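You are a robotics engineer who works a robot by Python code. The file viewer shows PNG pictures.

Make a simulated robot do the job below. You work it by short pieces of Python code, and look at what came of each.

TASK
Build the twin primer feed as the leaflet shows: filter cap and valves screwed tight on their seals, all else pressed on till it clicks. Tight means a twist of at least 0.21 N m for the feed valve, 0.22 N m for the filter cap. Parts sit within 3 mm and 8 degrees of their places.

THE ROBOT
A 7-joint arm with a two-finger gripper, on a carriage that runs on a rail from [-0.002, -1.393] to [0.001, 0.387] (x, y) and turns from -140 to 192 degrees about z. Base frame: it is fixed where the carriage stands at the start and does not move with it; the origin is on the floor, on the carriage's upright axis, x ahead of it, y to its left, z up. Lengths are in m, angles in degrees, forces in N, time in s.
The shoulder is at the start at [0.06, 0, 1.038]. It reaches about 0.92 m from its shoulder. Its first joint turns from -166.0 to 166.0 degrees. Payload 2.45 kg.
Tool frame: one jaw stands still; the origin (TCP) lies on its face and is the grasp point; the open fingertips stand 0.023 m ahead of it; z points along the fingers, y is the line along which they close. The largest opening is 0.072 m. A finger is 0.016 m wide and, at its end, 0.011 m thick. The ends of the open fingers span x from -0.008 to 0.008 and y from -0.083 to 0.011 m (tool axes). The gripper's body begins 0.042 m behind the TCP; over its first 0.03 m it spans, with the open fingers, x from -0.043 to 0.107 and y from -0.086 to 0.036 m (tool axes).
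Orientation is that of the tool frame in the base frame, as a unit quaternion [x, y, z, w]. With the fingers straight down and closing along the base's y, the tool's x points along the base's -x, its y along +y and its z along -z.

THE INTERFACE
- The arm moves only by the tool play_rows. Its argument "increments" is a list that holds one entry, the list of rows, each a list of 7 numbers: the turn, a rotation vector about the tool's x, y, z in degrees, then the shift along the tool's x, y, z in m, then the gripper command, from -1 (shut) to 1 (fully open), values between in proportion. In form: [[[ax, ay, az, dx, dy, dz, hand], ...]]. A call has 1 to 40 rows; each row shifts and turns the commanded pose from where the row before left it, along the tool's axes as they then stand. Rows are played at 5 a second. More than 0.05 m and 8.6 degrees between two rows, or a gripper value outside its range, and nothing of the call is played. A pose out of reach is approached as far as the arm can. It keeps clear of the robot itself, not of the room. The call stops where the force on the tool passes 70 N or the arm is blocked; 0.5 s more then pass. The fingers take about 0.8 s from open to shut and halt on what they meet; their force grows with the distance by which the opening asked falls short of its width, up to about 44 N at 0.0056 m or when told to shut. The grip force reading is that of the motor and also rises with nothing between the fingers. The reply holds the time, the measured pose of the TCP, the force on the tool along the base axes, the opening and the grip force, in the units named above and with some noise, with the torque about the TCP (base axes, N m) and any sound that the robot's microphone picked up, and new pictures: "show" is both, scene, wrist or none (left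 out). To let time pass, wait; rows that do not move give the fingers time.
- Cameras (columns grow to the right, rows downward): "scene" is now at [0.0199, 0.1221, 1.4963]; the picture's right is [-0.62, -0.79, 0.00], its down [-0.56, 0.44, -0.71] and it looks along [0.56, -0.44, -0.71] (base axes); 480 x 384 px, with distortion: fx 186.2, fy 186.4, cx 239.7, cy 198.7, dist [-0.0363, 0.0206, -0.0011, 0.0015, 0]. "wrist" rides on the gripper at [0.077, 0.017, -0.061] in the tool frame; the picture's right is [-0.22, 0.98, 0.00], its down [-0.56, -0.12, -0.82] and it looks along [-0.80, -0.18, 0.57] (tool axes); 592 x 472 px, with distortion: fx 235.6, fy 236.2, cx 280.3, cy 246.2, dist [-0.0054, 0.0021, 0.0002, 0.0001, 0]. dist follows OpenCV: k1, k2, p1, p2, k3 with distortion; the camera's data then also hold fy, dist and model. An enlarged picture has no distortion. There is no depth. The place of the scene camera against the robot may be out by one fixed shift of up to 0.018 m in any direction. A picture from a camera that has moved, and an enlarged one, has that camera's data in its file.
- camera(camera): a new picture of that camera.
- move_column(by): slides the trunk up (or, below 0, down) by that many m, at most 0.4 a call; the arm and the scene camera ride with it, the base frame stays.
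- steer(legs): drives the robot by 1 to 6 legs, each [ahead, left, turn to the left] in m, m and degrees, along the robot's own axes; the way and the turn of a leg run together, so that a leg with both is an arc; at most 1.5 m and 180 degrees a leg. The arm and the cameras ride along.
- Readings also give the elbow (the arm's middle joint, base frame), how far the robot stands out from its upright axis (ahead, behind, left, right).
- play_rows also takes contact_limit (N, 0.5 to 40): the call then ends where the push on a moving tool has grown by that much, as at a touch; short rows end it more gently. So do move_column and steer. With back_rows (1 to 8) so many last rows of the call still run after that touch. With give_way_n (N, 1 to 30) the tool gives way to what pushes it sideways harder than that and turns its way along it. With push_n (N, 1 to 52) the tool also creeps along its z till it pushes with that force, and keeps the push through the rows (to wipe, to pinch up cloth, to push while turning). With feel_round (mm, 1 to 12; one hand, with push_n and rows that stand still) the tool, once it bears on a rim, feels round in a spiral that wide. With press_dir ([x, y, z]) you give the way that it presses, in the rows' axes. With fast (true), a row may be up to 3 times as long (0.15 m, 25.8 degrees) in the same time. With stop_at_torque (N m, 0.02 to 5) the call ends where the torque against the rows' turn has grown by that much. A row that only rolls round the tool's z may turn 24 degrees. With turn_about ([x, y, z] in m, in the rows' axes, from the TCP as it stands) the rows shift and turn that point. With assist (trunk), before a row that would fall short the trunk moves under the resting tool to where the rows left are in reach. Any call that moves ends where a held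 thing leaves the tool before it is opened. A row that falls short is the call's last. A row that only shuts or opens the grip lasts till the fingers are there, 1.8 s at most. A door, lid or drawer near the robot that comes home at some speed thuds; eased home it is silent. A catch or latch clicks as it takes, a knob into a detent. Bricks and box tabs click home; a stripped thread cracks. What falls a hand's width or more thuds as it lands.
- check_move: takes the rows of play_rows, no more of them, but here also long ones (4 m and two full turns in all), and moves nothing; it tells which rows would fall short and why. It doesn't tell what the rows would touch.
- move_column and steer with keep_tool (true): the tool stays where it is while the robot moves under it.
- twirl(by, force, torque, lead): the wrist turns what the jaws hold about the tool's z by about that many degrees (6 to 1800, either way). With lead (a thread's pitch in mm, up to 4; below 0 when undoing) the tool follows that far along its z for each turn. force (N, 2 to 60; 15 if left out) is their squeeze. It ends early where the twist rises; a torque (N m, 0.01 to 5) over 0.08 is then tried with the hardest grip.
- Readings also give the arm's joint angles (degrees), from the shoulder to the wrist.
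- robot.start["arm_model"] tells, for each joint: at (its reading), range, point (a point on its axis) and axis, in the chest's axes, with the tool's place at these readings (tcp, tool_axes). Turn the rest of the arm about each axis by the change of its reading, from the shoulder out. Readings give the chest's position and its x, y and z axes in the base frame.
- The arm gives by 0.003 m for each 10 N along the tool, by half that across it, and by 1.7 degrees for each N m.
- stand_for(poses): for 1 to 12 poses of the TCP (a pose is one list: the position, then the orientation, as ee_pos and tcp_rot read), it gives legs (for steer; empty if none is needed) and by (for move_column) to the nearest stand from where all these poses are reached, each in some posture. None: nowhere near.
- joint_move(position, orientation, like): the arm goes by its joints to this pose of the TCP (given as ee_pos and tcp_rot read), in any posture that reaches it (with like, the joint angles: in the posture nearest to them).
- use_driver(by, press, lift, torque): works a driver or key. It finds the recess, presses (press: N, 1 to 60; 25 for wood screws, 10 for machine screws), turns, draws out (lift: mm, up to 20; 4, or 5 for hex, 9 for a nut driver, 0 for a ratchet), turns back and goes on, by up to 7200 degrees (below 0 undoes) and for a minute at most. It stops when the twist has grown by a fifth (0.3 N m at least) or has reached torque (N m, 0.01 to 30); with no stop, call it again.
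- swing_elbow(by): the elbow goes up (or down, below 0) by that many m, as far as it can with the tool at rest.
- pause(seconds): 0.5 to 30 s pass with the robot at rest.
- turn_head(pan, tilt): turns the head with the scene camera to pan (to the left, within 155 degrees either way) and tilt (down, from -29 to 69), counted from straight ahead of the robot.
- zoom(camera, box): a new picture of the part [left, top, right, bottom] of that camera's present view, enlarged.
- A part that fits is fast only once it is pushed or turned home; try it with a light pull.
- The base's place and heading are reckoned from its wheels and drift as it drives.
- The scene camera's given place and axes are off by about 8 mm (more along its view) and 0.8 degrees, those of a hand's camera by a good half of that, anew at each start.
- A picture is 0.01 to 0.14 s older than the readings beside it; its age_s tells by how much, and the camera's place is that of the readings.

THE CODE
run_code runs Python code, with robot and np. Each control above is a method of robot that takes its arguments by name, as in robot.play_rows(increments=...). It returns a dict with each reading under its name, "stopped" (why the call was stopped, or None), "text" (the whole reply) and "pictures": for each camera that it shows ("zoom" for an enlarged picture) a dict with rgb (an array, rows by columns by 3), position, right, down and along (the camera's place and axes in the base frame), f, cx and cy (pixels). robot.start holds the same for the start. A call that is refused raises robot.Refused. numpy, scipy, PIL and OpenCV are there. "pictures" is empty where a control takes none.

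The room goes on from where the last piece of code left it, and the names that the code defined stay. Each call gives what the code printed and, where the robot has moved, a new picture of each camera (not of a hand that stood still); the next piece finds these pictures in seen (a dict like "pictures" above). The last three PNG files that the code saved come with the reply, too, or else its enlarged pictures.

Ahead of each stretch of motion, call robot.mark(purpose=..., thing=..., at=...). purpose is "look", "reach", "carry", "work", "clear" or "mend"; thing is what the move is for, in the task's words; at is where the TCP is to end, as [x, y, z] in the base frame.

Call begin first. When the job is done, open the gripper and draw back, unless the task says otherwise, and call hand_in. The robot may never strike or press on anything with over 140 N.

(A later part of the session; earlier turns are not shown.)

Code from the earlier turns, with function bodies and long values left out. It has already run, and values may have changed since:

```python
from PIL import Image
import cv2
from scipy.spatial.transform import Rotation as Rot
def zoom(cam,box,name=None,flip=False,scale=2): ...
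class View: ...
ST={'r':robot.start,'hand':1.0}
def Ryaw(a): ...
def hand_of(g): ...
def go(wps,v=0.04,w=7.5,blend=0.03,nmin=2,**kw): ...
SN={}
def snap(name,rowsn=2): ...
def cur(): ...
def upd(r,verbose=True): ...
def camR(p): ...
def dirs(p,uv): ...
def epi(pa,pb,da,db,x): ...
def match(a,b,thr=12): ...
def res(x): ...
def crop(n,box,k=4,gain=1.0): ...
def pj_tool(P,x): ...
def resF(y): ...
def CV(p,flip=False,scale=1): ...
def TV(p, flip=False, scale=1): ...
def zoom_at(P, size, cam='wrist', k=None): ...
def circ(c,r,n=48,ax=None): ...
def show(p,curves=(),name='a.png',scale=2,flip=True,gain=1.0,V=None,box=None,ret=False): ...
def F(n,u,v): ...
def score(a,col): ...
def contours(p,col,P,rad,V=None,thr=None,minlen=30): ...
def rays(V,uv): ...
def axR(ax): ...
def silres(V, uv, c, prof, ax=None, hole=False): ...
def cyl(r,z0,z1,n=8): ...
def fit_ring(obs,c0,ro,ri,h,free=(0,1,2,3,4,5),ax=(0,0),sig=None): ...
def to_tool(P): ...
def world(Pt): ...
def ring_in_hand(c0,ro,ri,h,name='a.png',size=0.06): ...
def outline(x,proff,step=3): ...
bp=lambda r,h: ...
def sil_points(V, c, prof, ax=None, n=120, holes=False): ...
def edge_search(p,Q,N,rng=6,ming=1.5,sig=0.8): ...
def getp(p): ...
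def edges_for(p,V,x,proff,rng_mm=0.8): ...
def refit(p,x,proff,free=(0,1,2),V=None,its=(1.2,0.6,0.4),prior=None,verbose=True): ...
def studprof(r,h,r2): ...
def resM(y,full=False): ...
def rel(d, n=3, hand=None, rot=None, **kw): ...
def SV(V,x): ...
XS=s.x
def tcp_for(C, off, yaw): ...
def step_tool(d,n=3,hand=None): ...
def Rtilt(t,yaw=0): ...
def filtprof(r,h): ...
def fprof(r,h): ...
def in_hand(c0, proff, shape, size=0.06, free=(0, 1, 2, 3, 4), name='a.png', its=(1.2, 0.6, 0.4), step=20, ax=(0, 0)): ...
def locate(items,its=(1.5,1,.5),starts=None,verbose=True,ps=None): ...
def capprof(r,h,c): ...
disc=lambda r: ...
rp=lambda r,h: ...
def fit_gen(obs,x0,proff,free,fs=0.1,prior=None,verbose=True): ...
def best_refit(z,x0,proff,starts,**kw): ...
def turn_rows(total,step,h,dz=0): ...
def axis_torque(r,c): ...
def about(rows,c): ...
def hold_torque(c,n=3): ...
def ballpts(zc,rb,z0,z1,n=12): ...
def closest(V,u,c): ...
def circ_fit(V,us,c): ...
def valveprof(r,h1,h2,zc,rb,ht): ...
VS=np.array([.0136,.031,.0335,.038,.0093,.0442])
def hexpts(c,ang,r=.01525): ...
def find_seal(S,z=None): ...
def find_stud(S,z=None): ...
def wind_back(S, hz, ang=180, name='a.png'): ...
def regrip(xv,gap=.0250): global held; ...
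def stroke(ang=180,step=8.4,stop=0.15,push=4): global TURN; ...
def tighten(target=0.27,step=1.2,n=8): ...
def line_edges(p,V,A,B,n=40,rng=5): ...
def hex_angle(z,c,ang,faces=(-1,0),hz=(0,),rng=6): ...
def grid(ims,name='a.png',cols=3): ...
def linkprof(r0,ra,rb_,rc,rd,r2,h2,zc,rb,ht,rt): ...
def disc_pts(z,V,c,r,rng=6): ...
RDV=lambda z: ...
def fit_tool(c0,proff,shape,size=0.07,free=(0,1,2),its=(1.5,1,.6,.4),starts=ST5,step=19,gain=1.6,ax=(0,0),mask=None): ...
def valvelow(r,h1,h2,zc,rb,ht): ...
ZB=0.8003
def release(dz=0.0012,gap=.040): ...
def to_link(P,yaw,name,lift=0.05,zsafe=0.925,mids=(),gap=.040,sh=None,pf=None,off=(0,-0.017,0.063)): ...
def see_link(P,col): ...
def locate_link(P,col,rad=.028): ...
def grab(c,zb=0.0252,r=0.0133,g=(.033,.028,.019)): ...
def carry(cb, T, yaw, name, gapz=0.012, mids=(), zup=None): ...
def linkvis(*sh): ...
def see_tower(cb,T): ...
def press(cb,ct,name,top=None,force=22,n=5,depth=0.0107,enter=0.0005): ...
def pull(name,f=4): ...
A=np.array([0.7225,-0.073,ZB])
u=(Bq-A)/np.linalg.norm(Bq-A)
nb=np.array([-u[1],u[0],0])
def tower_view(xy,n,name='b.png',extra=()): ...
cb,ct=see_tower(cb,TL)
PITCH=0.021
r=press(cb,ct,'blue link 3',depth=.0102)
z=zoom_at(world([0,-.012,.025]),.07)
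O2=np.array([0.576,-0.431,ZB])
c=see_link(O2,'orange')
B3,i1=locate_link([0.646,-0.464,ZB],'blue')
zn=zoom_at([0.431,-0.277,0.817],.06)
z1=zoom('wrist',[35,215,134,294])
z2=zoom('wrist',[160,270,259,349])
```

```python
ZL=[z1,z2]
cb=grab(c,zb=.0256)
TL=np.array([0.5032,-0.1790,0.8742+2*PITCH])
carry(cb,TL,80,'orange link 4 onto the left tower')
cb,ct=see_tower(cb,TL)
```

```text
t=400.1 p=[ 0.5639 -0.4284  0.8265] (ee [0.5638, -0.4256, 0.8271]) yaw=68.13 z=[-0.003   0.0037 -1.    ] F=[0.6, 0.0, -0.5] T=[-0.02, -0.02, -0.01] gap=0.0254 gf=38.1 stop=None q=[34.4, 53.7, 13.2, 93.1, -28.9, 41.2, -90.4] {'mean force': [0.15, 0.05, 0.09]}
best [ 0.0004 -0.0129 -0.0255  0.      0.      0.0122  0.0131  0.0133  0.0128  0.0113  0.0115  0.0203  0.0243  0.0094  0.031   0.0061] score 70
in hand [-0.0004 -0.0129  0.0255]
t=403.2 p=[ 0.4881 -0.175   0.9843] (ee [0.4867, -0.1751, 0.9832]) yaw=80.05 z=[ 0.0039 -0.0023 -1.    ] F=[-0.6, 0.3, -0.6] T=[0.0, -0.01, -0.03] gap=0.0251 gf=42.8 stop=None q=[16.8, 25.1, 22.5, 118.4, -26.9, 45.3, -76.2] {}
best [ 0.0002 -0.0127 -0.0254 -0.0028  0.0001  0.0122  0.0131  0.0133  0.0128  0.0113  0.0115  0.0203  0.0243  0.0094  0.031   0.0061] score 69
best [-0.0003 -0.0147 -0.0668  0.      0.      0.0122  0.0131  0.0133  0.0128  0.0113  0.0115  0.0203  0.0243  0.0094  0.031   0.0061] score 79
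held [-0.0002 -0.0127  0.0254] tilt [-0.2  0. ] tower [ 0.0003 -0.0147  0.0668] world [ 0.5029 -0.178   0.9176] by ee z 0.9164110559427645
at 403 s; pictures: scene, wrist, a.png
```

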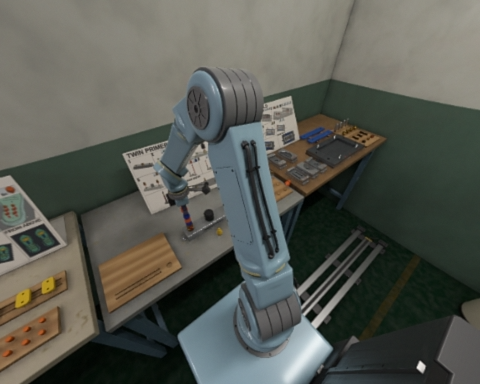

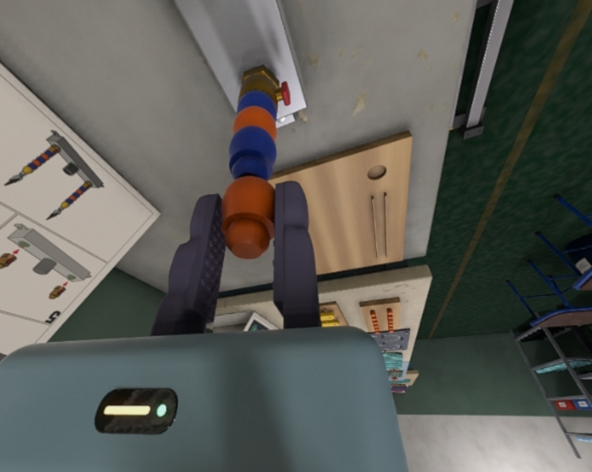

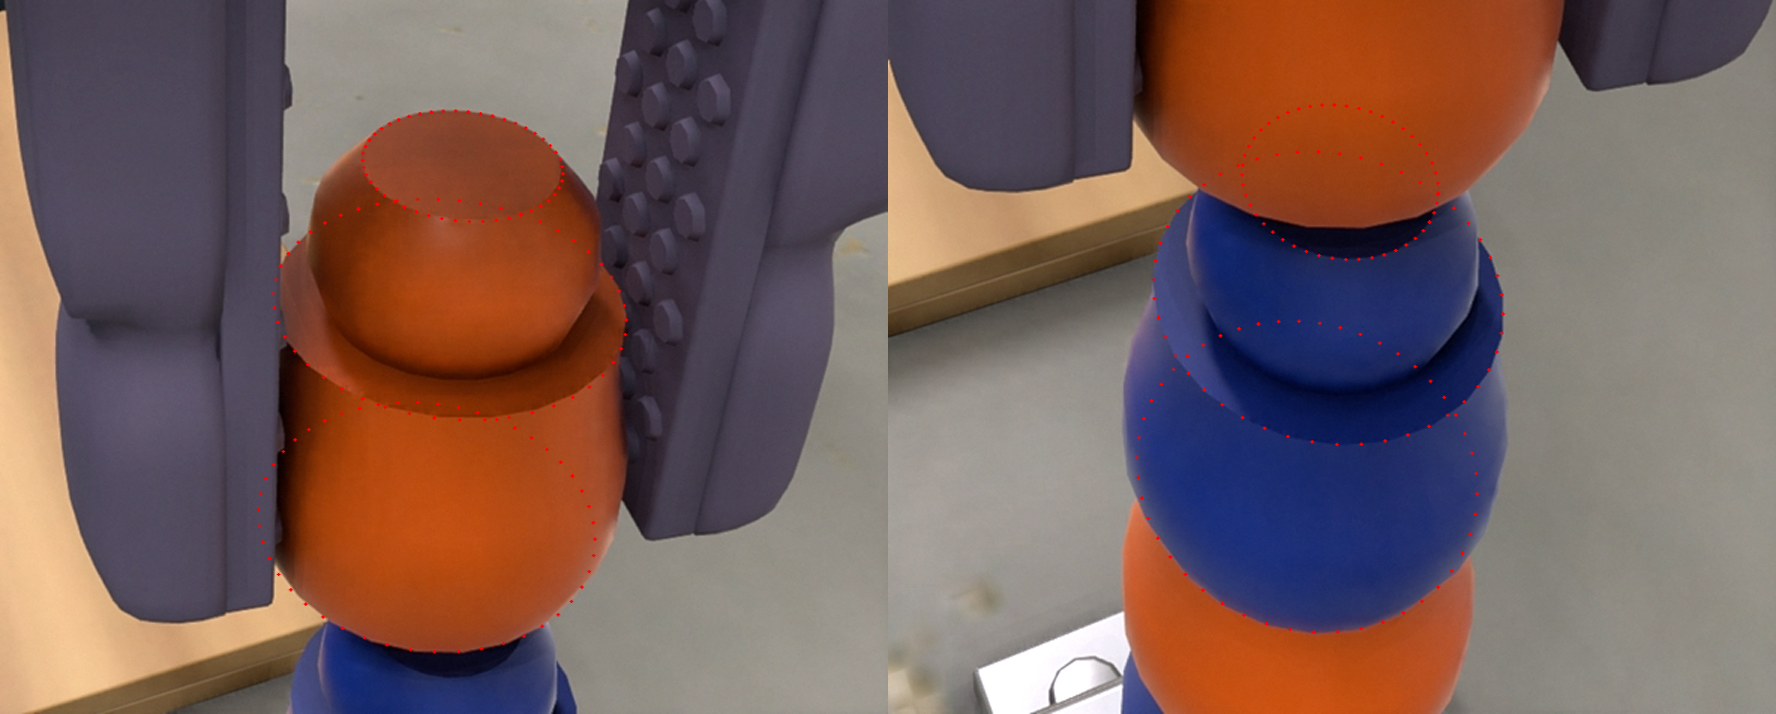

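```python
lean=np.radians(28);upv=nb*np.sin(lean)+np.array([0,0,np.cos(lean)])
def rectify(z,s0,s1,t0,t1,res=0.0001):
    V=CV(z);S,T=np.meshgrid(np.arange(s0,s1,res),np.arange(t1,t0,-res))
    P=A+S[...,None]*u+T[...,None]*upv;q=V.proj(P.reshape(-1,3)).reshape(*S.shape,2).astype(np.float32)
    return cv2.remap(z['rgb'],q[...,0],q[...,1],cv2.INTER_CUBIC)
def leaf_st(V,uv):
    d=V.ray(*uv);n=np.cross(u,upv);t=((A-V.o)@n)/(d@n);P=V.o+t*d-A;return P@u,P@upv
z=zoom('wrist',[0,140,99,219]);z2=zoom('wrist',[30,160,129,239])
print([leaf_st(CV(ST['cam']),q) for q in [(8,183),(50,217),(75,160)]])
s_,t_=leaf_st(CV(ST['cam']),(50,180))
im=rectify(z,s_-.055,s_+.06,t_-.05,t_+.055)
Image.fromarray((im*1.3).clip(0,255).astype(np.uint8)).save('b.png');ZL.append(z)
cv_,xv,i2=fit_tool(to_tool([.5035,-.179,.8402]),valvelow,VS,size=.06,its=(1.2,.8,.5,.3),step=10)
print(world(cv_),world(ct));grid([i2])
```

```text
[(np.float64(0.12985572370249526), np.float64(0.0808536107186328)), (np.float64(0.08811314728049052), np.float64(0.08709550040872299)), (np.float64(0.11136789159178528), np.float64(0.02511607139155475))]
best [-0.0018 -0.0145 -0.1405  0.      0.      0.0136  0.031   0.0335  0.038   0.0093  0.0442] score 66
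[ 0.5027 -0.1796  0.8439] [ 0.5029 -0.178   0.9176]
at 403 s; pictures: b.png, a.png
```

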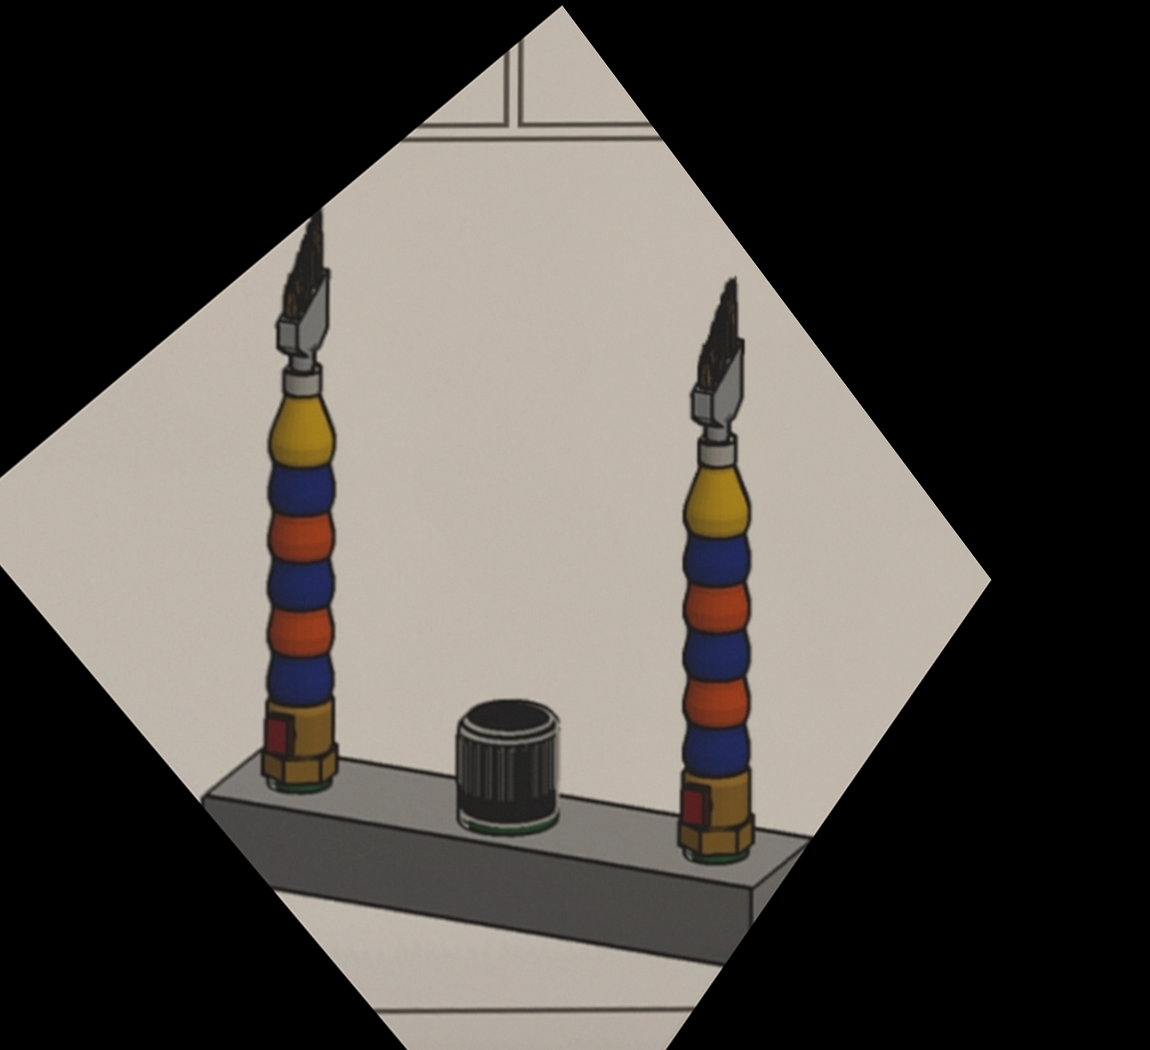

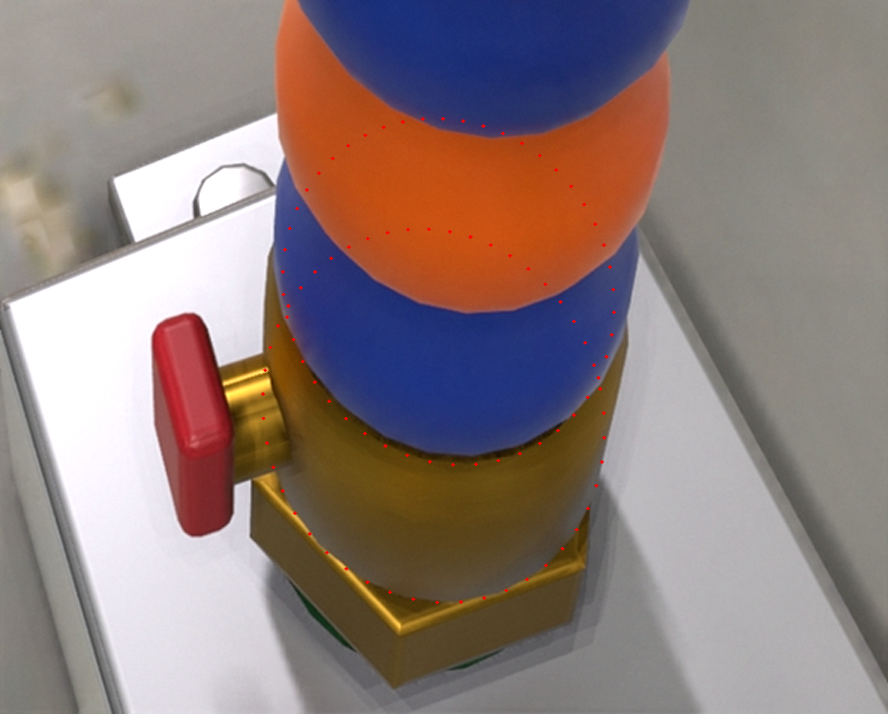

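```python
r=press(cb,ct,'orange link 4',depth=.0100)
if r.get('heard'): pull('orange link 4',f=4.5)
z=zoom_at(world([0,-.012,.025]),.07);Image.fromarray(z['rgb'][::-1,::-1]).resize((888,708)).save('a.png')
```

```text
t=404.2 p=[ 0.4907 -0.1779  0.9729] (ee [0.4898, -0.1777, 0.9738]) yaw=80.03 z=[ 0.0042 -0.0009 -1.    ] F=[-0.1, 0.4, -0.1] T=[0.03, -0.01, 0.04] gap=0.0251 gf=42.5 stop=None q=[16.4, 26.4, 22.0, 118.6, -27.3, 43.6, -75.2] {}
t=405.5 p=[ 0.49   -0.1773  0.9627] (ee [0.4899, -0.1763, 0.9629]) yaw=80.06 z=[ 0.0151 -0.0025 -0.9999] F=[0.9, -1.6, 11.3] T=[-0.05, -0.17, -0.01] gap=0.0251 gf=42.7 stop=None q=[15.7, 27.3, 21.2, 119.5, -27.6, 40.9, -73.4] {'mean force': [0.45, -0.2, 13.03], 'heard': 'snap'}
sunk 0.020299999999999985 expected 0.02039457149055031 heard snap
t=406.6 p=[ 0.4908 -0.1777  0.9636] (ee [0.4902, -0.1767, 0.9631]) yaw=80.11 z=[ 0.0074  0.0019 -1.    ] F=[1.5, 2.2, -2.4] T=[0.1, -0.09, 0.01] gap=0.0251 gf=43.1 stop=None q=[16.1, 27.4, 21.5, 119.2, -27.4, 41.5, -74.2] {'mean force': [1.93, 1.67, -2.82]}
pull [1.93, 1.67, -2.82] rise 0.00019999999999997797 heard None
at 407 s; pictures: scene, wrist, a.png
```

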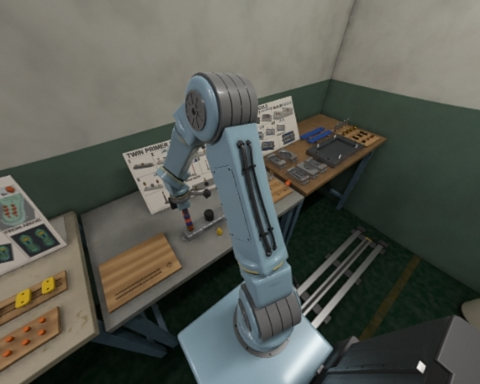

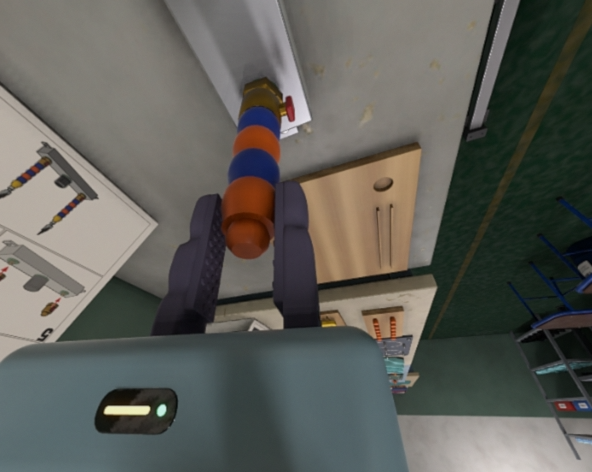

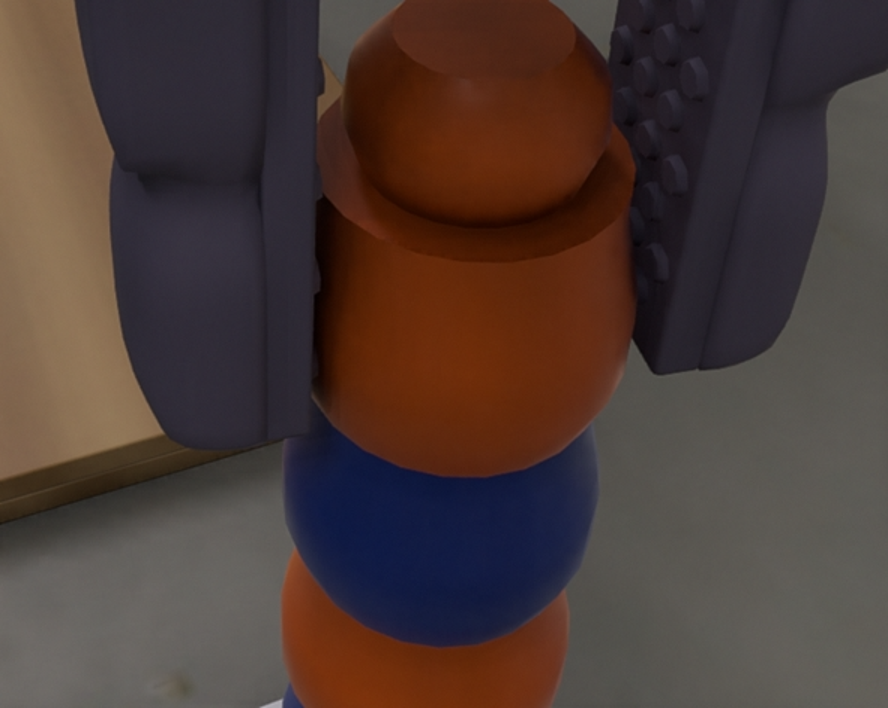

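```python
robot.mark(purpose='clear',thing='orange link 4',at=list(map(float,cur()[0]+[-.004,0,.05])))
release(dz=.0008)
B3=np.array([0.6457,-0.4639,ZB])
to_link(B3,18,'blue link 5 for the left tower',zsafe=.935)
c=see_link(B3,'blue')
snap('s17',2);Image.fromarray(SN['s17']['p']['rgb'][::-1,::-1]).save('b.png')
```

```text
t=407.5 p=[ 0.4851 -0.1754  0.9623] (ee [0.4856, -0.1762, 0.9629]) yaw=80.07 z=[ 0.0068  0.0009 -1.    ] F=[-0.2, 0.1, 0.3] T=[0.01, -0.03, 0.0] gap=0.0382 gf=0.1 stop=None q=[16.0, 27.1, 21.6, 119.9, -27.3, 41.1, -73.8] {}
t=410.7 p=[ 0.6395 -0.4466  0.8622] (ee [0.6395, -0.447, 0.8622]) yaw=17.97 z=[-0.0028  0.0048 -1.    ] F=[-0.1, 0.0, -1.4] T=[-0.01, -0.01, -0.01] gap=0.0391 gf=0.0 stop=None q=[26.7, 58.0, 4.1, 72.0, -20.1, 58.9, -55.5] {}
best [ 0.0014 -0.0193 -0.0624  0.      0.      0.0122  0.0131  0.0133  0.0128  0.0113  0.0115  0.0203  0.0243  0.0094  0.031   0.0061] score 76
tool [-0.0014 -0.0193  0.0624] world [ 0.6467 -0.4642  0.7997] by ee z 0.7997512707092108
at 411 s; pictures: scene, wrist, a.png, b.png
```

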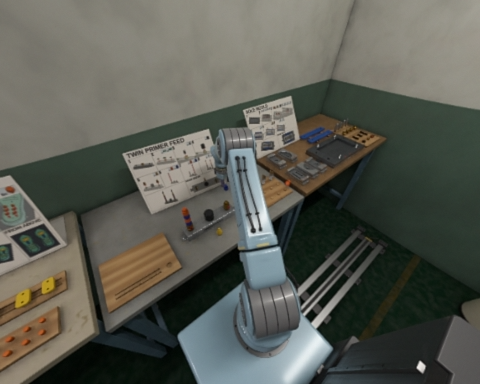

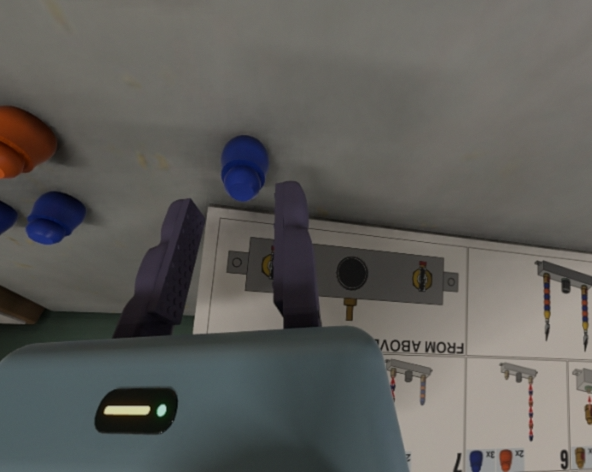

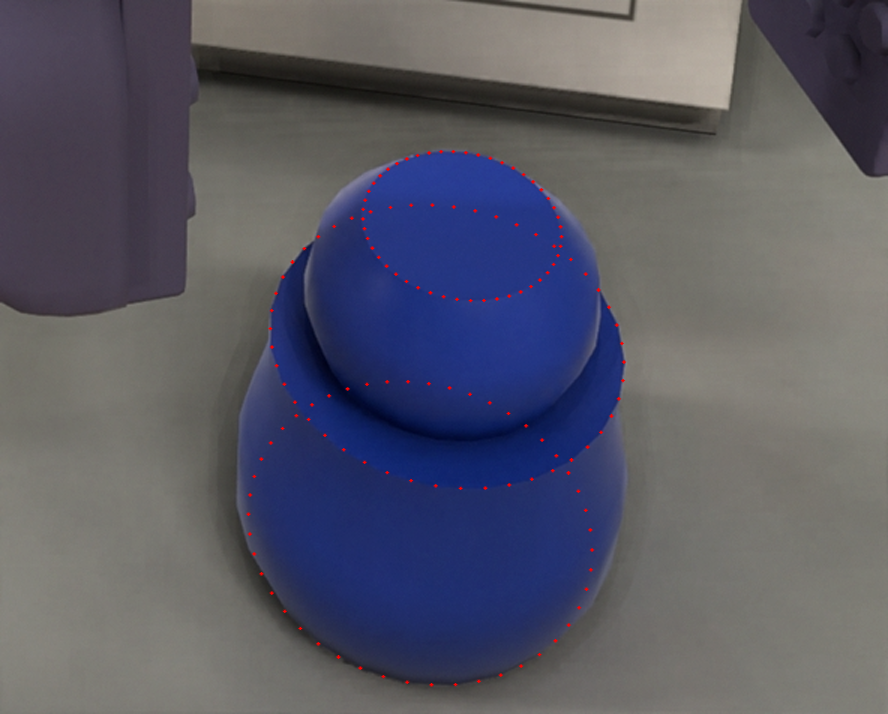

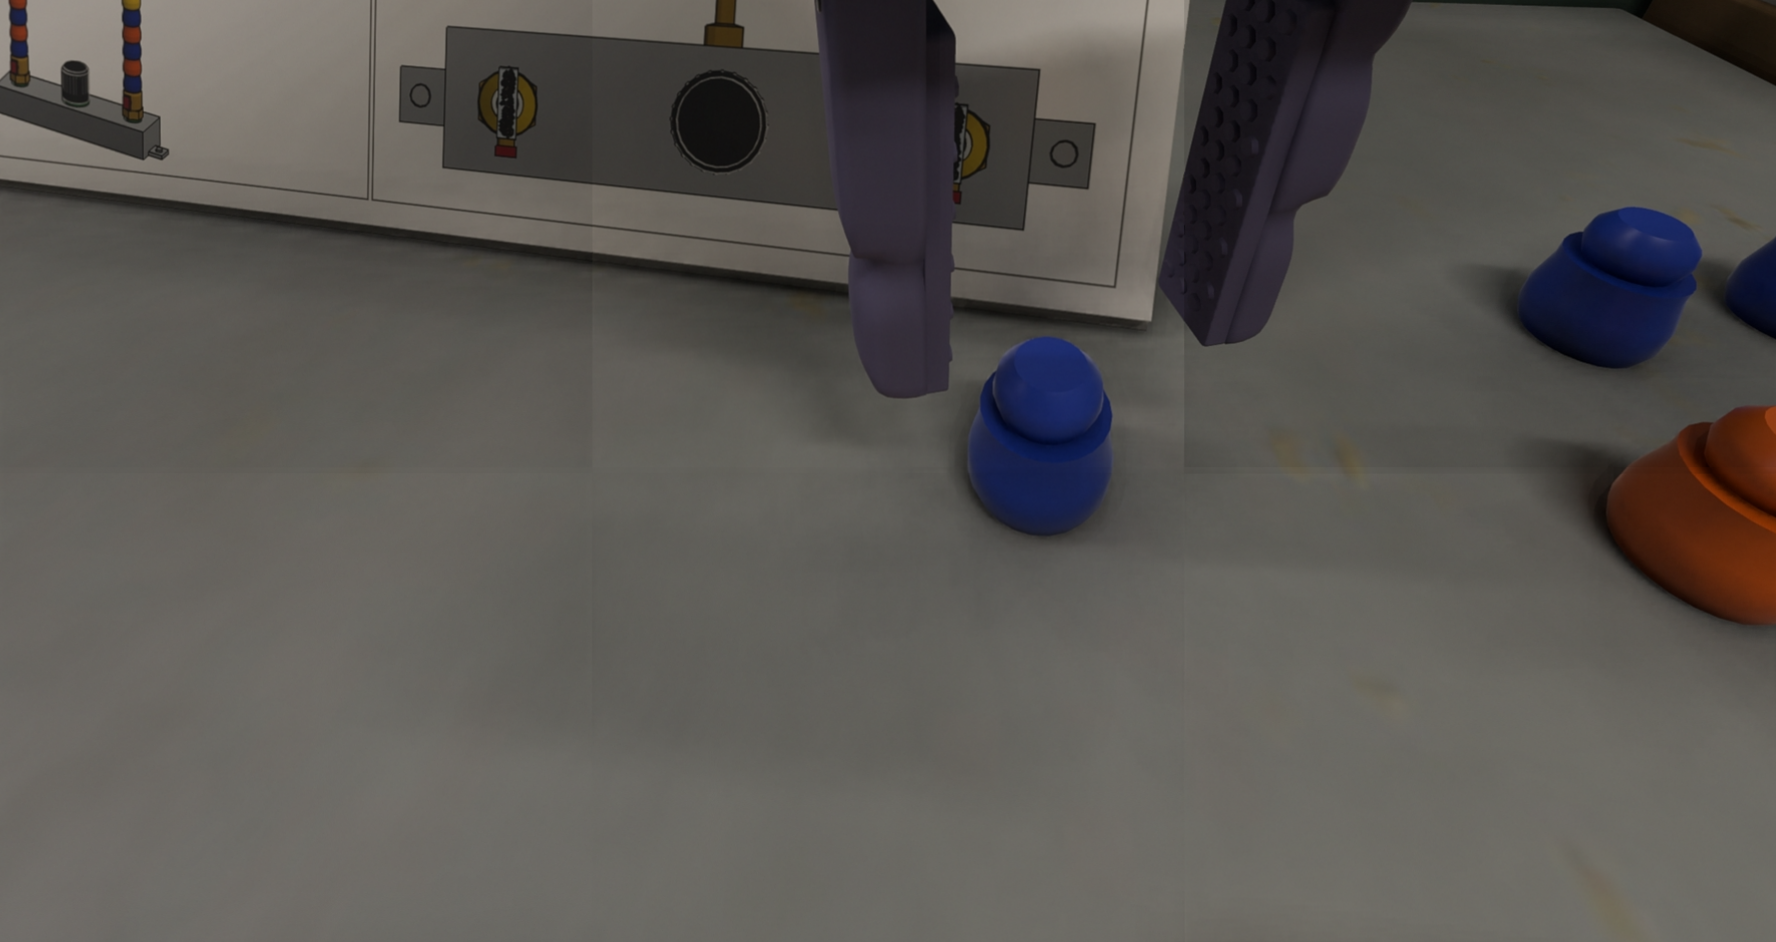

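```python
BC,i1=locate_link([0.697,-0.593,ZB],'blue',rad=.018);OC,i2=locate_link([0.641,-0.578,ZB],'orange');print(BC,OC);grid([i1,i2],'b.png',2)
cb=grab(c,zb=.0256)
TL=np.array([0.5032,-0.1785,0.8745+3*PITCH])
carry(cb,TL,18,'blue link 5 onto the left tower')
cb,ct=see_tower(cb,TL)
```

```text
[ 0.6981 -0.5922  0.8003] [ 0.6426 -0.5776  0.8003]
t=413.1 p=[ 0.6445 -0.4532  0.8264] (ee [0.6446, -0.4523, 0.8251]) yaw=18.01 z=[-0.0043  0.0043 -1.    ] F=[0.3, -0.5, 0.2] T=[-0.01, -0.01, -0.01] gap=0.0252 gf=43.1 stop=None q=[26.9, 62.5, 4.1, 69.3, -19.7, 56.8, -55.1] {'mean force': [0.35, -0.23, -0.07]}
best [-0.0016 -0.0127 -0.0254  0.      0.      0.0122  0.0131  0.0133  0.0128  0.0113  0.0115  0.0203  0.0243  0.0094  0.031   0.0061] score 63
in hand [ 0.0016 -0.0127  0.0254]
t=416.3 p=[ 0.5013 -0.166   1.0045] (ee [0.4997, -0.1651, 1.0055]) yaw=17.85 z=[-0.0043 -0.0038 -1.    ] F=[-1.1, 0.7, -0.6] T=[0.0, 0.0, -0.01] gap=0.0252 gf=42.7 stop=None q=[2.4, 23.1, 6.2, 114.4, -16.9, 50.0, -25.1] {}
best [-0.0015 -0.0129 -0.0252 -0.0138  0.0159  0.0122  0.0131  0.0133  0.0128  0.0113  0.0115  0.0203  0.0243  0.0094  0.031   0.0061] score 66
best [-0.0011 -0.0139 -0.0676  0.      0.      0.0122  0.0131  0.0133  0.0128  0.0113  0.0115  0.0203  0.0243  0.0094  0.031   0.0061] score 72
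held [ 0.0015 -0.0129  0.0252] tilt [-0.8  0.9] tower [ 0.0011 -0.0139  0.0676] world [ 0.5042 -0.1798  0.9369] by ee z 0.9378722218361486
at 416 s; pictures: scene, wrist, b.png, a.png
```

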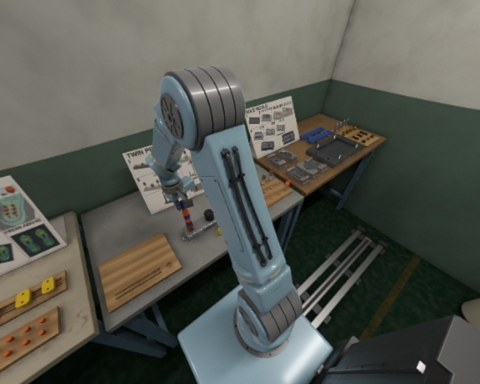

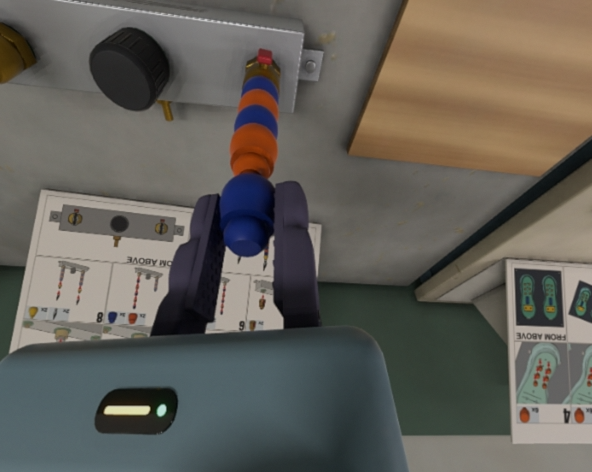

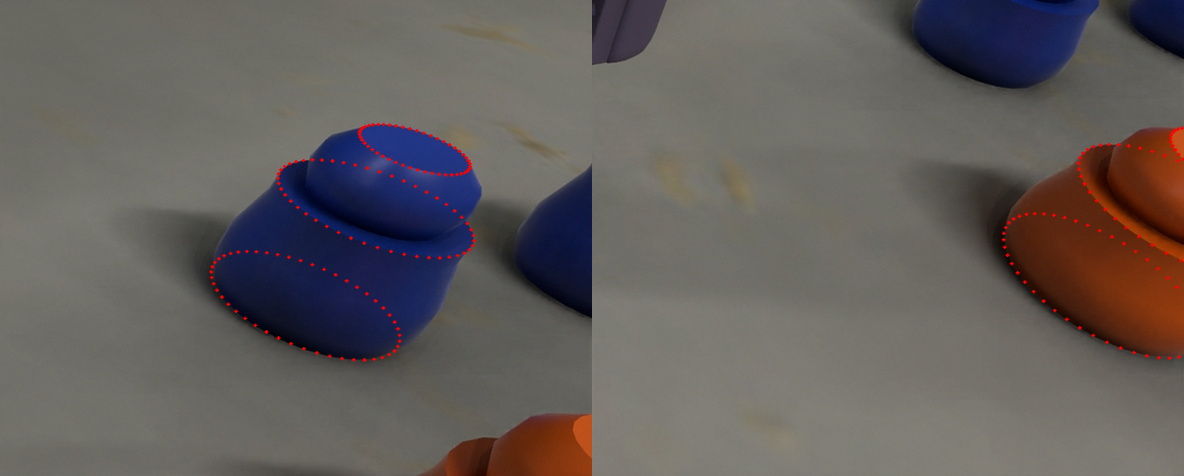

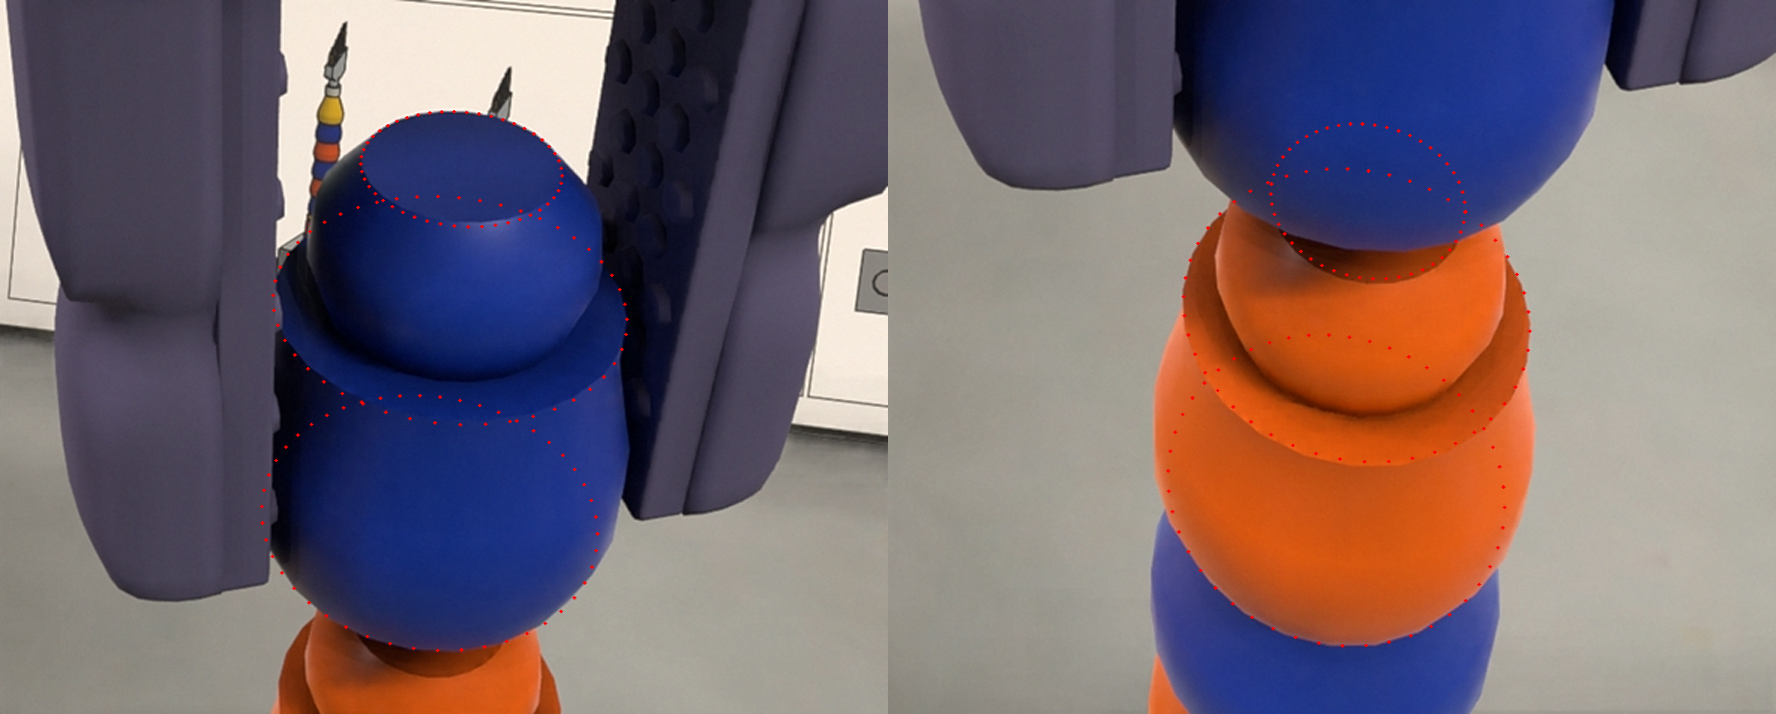

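```python
z8=zoom('wrist',[15,245,114,324]);z7=zoom('wrist',[95,250,194,329])
grid([cv2.resize((z['rgb'][::-1,::-1]*1.4).clip(0,255).astype(np.uint8),None,fx=1.5,fy=1.5,interpolation=cv2.INTER_CUBIC) for z in (z7,z8)],'b.png',2)
r=press(cb,ct,'blue link 5',depth=.0100)
if r.get('heard'): pull('blue link 5',f=4.5)
z=zoom_at(world([0,-.012,.025]),.07);Image.fromarray(z['rgb'][::-1,::-1]).resize((888,708)).save('a.png')
```

```text
t=417.2 p=[ 0.5008 -0.1673  0.9926] (ee [0.5022, -0.1667, 0.9927]) yaw=17.89 z=[-0.0042 -0.0045 -1.    ] F=[0.0, 0.6, 1.6] T=[0.03, 0.0, 0.0] gap=0.0252 gf=42.8 stop=None q=[2.4, 24.3, 6.0, 115.0, -16.6, 47.8, -24.3] {}
t=418.6 p=[ 0.5004 -0.1658  0.9831] (ee [0.5018, -0.1672, 0.984]) yaw=17.82 z=[-0.0017 -0.0071 -1.    ] F=[-0.5, 0.2, 11.0] T=[-0.18, 0.0, -0.06] gap=0.0252 gf=42.9 stop=None q=[2.1, 25.3, 5.7, 115.6, -16.5, 45.9, -23.3] {'mean force': [-0.34, 0.16, 14.56], 'heard': 'snap'}
sunk 0.021500000000000075 expected 0.021410416965350634 heard snap
t=419.6 p=[ 0.5027 -0.1661  0.9832] (ee [0.5018, -0.1674, 0.9842]) yaw=17.86 z=[-0.0049 -0.0048 -1.    ] F=[0.5, 0.0, -3.0] T=[-0.05, -0.03, 0.01] gap=0.0252 gf=42.9 stop=None q=[2.3, 25.2, 5.9, 115.5, -16.2, 46.1, -23.7] {'mean force': [0.07, 0.03, -2.76]}
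pull [0.07, 0.03, -2.76] rise 0.00019999999999997797 heard None
at 420 s; pictures: scene, wrist, b.png, a.png
```

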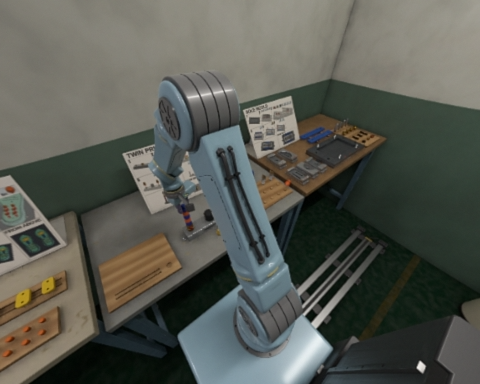

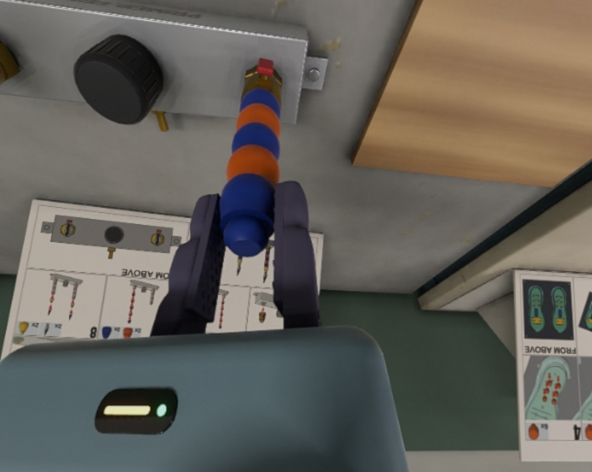

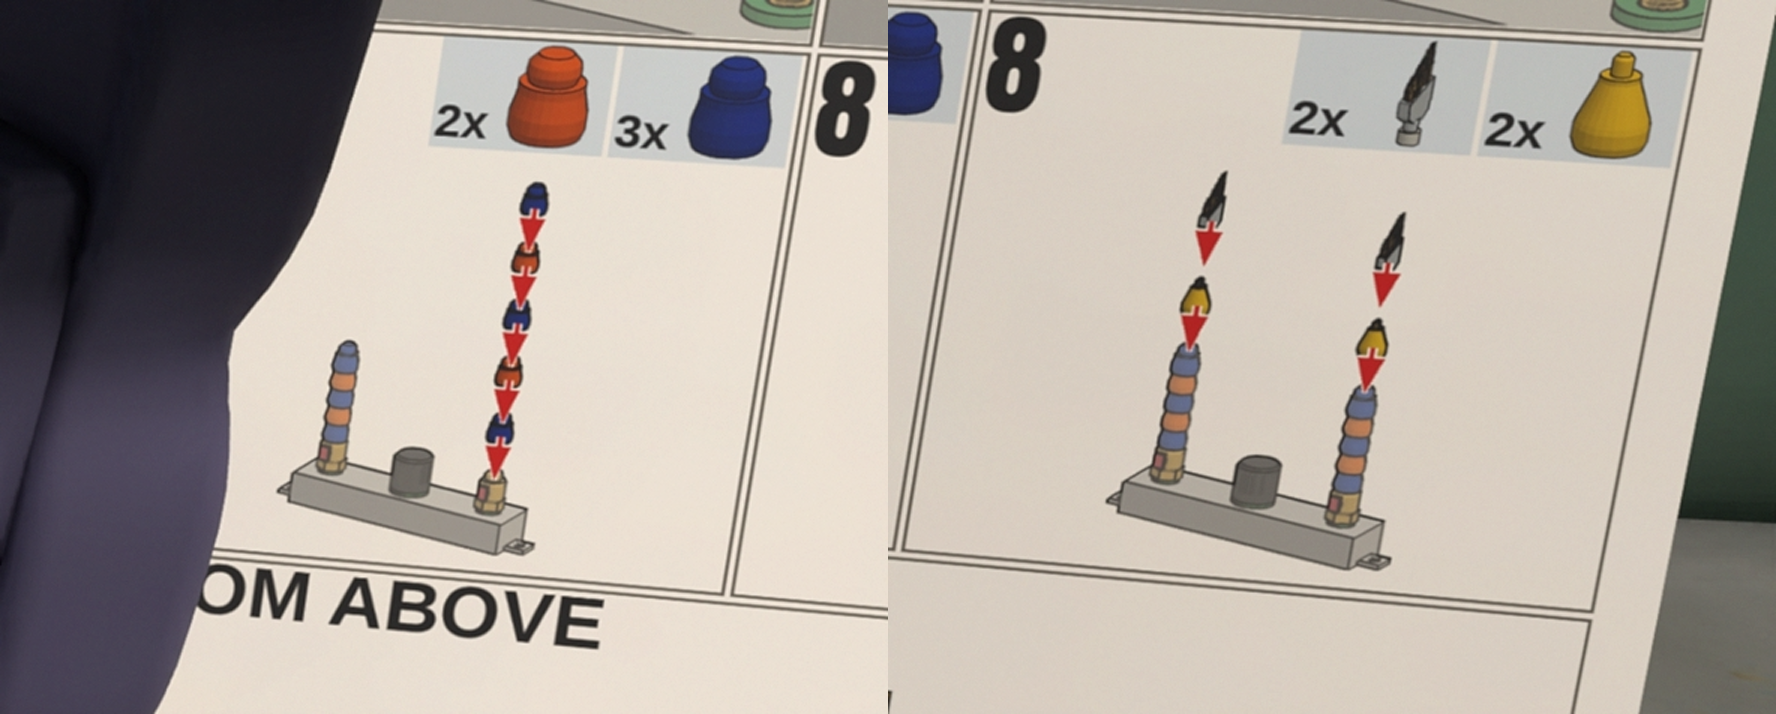

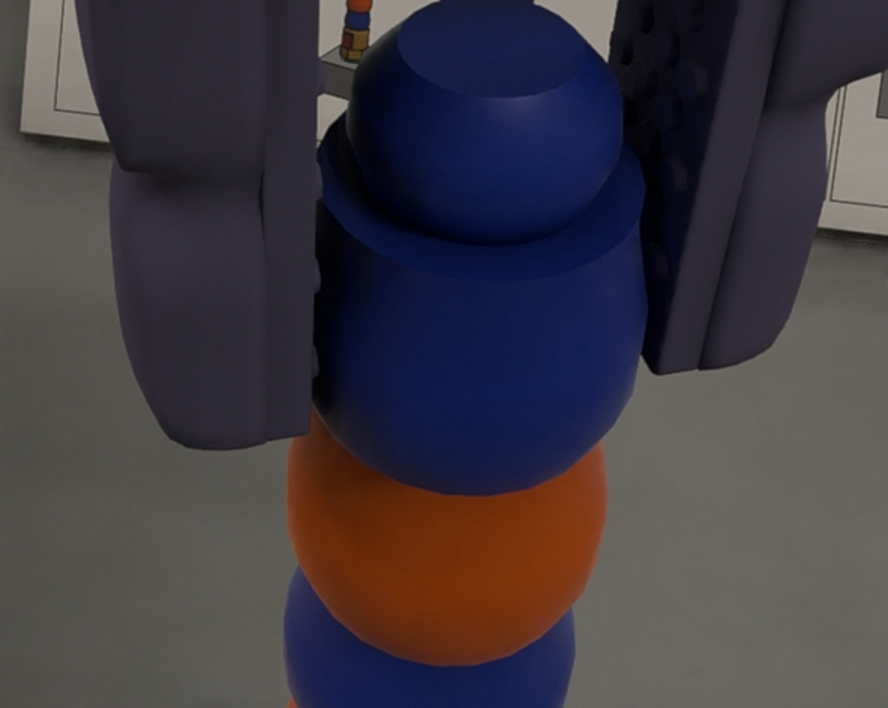

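```python
zs=zoom('scene',[230,150,310,214],name='a.png')
Vz=SV(View(zs),XS)
print(Vz.proj(np.array([[0.464,-0.755,0.815],[0.549,-0.652,0.815],[0.548,-0.709,0.815],[.652,-.655,.815],[.706,-.647,.815],[.698,-.592,.815],[.6426,-.5776,.815]])))
q=lambda R:list(map(float,Rot.from_matrix(R).as_quat()))
poses=[[.387,-.427,.826]+q(Ryaw(0)),[.431,-.264,.826]+q(Ryaw(0)),[.706,-.634,.826]+q(Ryaw(0)),[.464,-.742,.83]+q(Ryaw(0)),[.504,-.17,1.08]+q(Ryaw(0)),[.504,-.357,.9]+q(Ryaw(0))]
print(robot.stand_for(poses=poses)['text'])
```

```text
[[691.3247 399.6784]
 [403.8954 394.2534]
 [493.215  347.5397]
 [266.1223 284.2969]
 [184.9178 238.2101]
 [108.2182 287.304 ]
 [154.8985 355.5976]]
legs: [[-0.0007, -0.2265, 0.0]]
by: 0.0
at 420 s; pictures: scene, wrist, a.png
```

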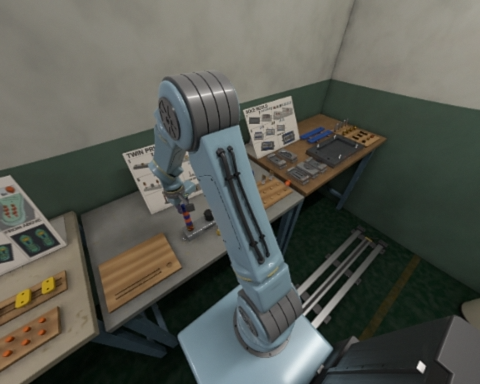

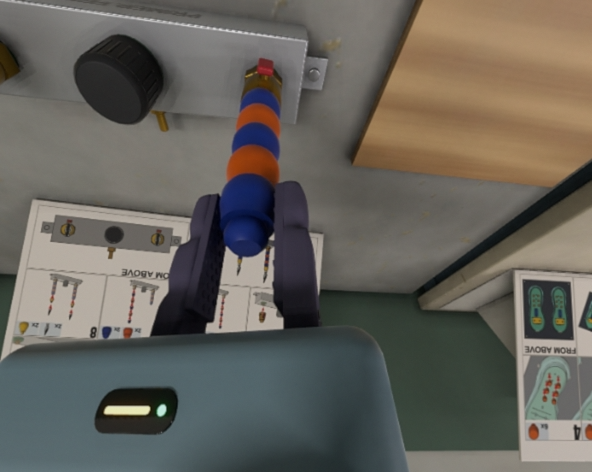

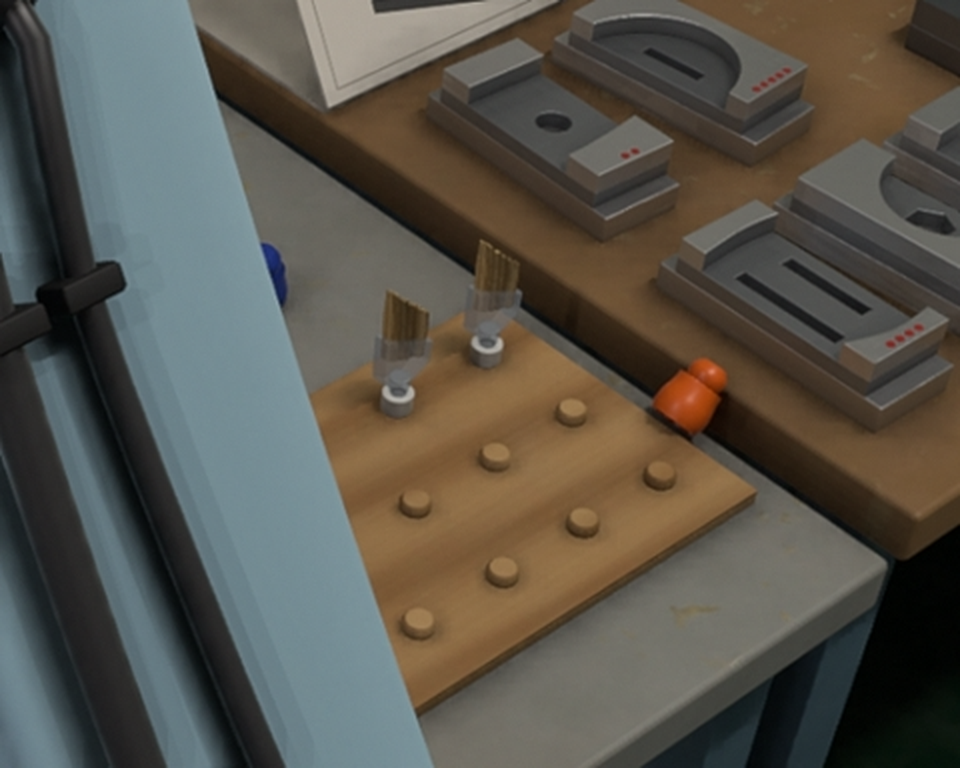

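```python
ZS1=zoom('scene',[250,160,310,208],name='b.png'); ZS0=zs
st=robot.start['pictures']['scene'];V0=SV(View(st),XS);q0=V0.proj([0.464,-0.755,0.815])[0]/2;print(q0)
Image.fromarray(st['rgb'][int(q0[1])-20:int(q0[1])+20,int(q0[0])-25:int(q0[0])+25]).resize((750,600),Image.BICUBIC).save('c.png')
robot.mark(purpose='clear',thing='blue link 5 of the left tower',at=list(map(float,cur()[0]+[0,.004,.055])))
release(dz=.0008)
p0,R0=cur();go([(p0+[0,0,.055],R0,hand_of(.040))])
robot.mark(purpose='reach',thing='blue link 1 for the right tower',at=[0.694,-0.579,0.826])
r=upd(robot.steer(legs=[[0,-0.32,0]]));print(r['text'])
```

```text
[308.7552 170.9338]
t=420.5 p=[ 0.5005 -0.1633  0.9838] (ee [0.5009, -0.1626, 0.9835]) yaw=17.85 z=[-0.0048 -0.0034 -1.    ] F=[0.1, -1.0, -0.3] T=[-0.03, 0.01, -0.01] gap=0.0383 gf=0.1 stop=None q=[1.9, 25.3, 5.9, 115.7, -16.2, 46.0, -23.1] {}
t=421.4 p=[ 0.5016 -0.1639  1.0388] (ee [0.5007, -0.1634, 1.0384]) yaw=17.90 z=[-0.0037 -0.0034 -1.    ] F=[-0.2, 1.3, -0.6] T=[-0.02, 0.0, 0.02] gap=0.0423 gf=0.1 stop=None q=[2.4, 20.2, 6.4, 111.9, -18.2, 56.4, -27.2] {}
t=423.6 p=[ 0.5003 -0.4817  1.0386] (ee [0.4984, -0.4823, 1.0379]) yaw=17.79 z=[-0.0048 -0.0037 -1.    ] F=[-0.1, 0.3, 0.4] T=[0.01, 0.01, 0.01] gap=0.0399 gf=0.1 stop=None q=[2.4, 20.2, 6.4, 112.0, -18.2, 56.2, -27.2] {}
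time_s: 423.6
ee_pos: [0.4984, -0.4823, 1.0379]
tcp_rot: [-0.157, 0.988, -0.001, -0.002]
wrist_force: [-0.1, 0.3, 0.4]
torque: [0.01, 0.01, 0.01]
finger_gap: 0.0399
grasp_force: 0.1
joint angles: [2.4, 20.2, 6.4, 112.0, -18.2, 56.2, -27.2]
elbow: [0.233, -0.5031, 1.4086]
trunk travel left (down, up): [-0.524, 0.066]
robot x, y, heading: [-0.0022, -0.5047, -0.1]
stands out: [0.556, 0.228, 1.098, 1.102]
chest position: [-0.0014, -0.5017, 1.0403]
chest axes: [[1.0, 0.0, 0.0001], [0.0, 1.0, -0.0001], [-0.0001, 0.0001, 1.0]]
head pan, tilt: [-38.0, 45.0]
at 424 s; pictures: scene, wrist, b.png, c.png
```

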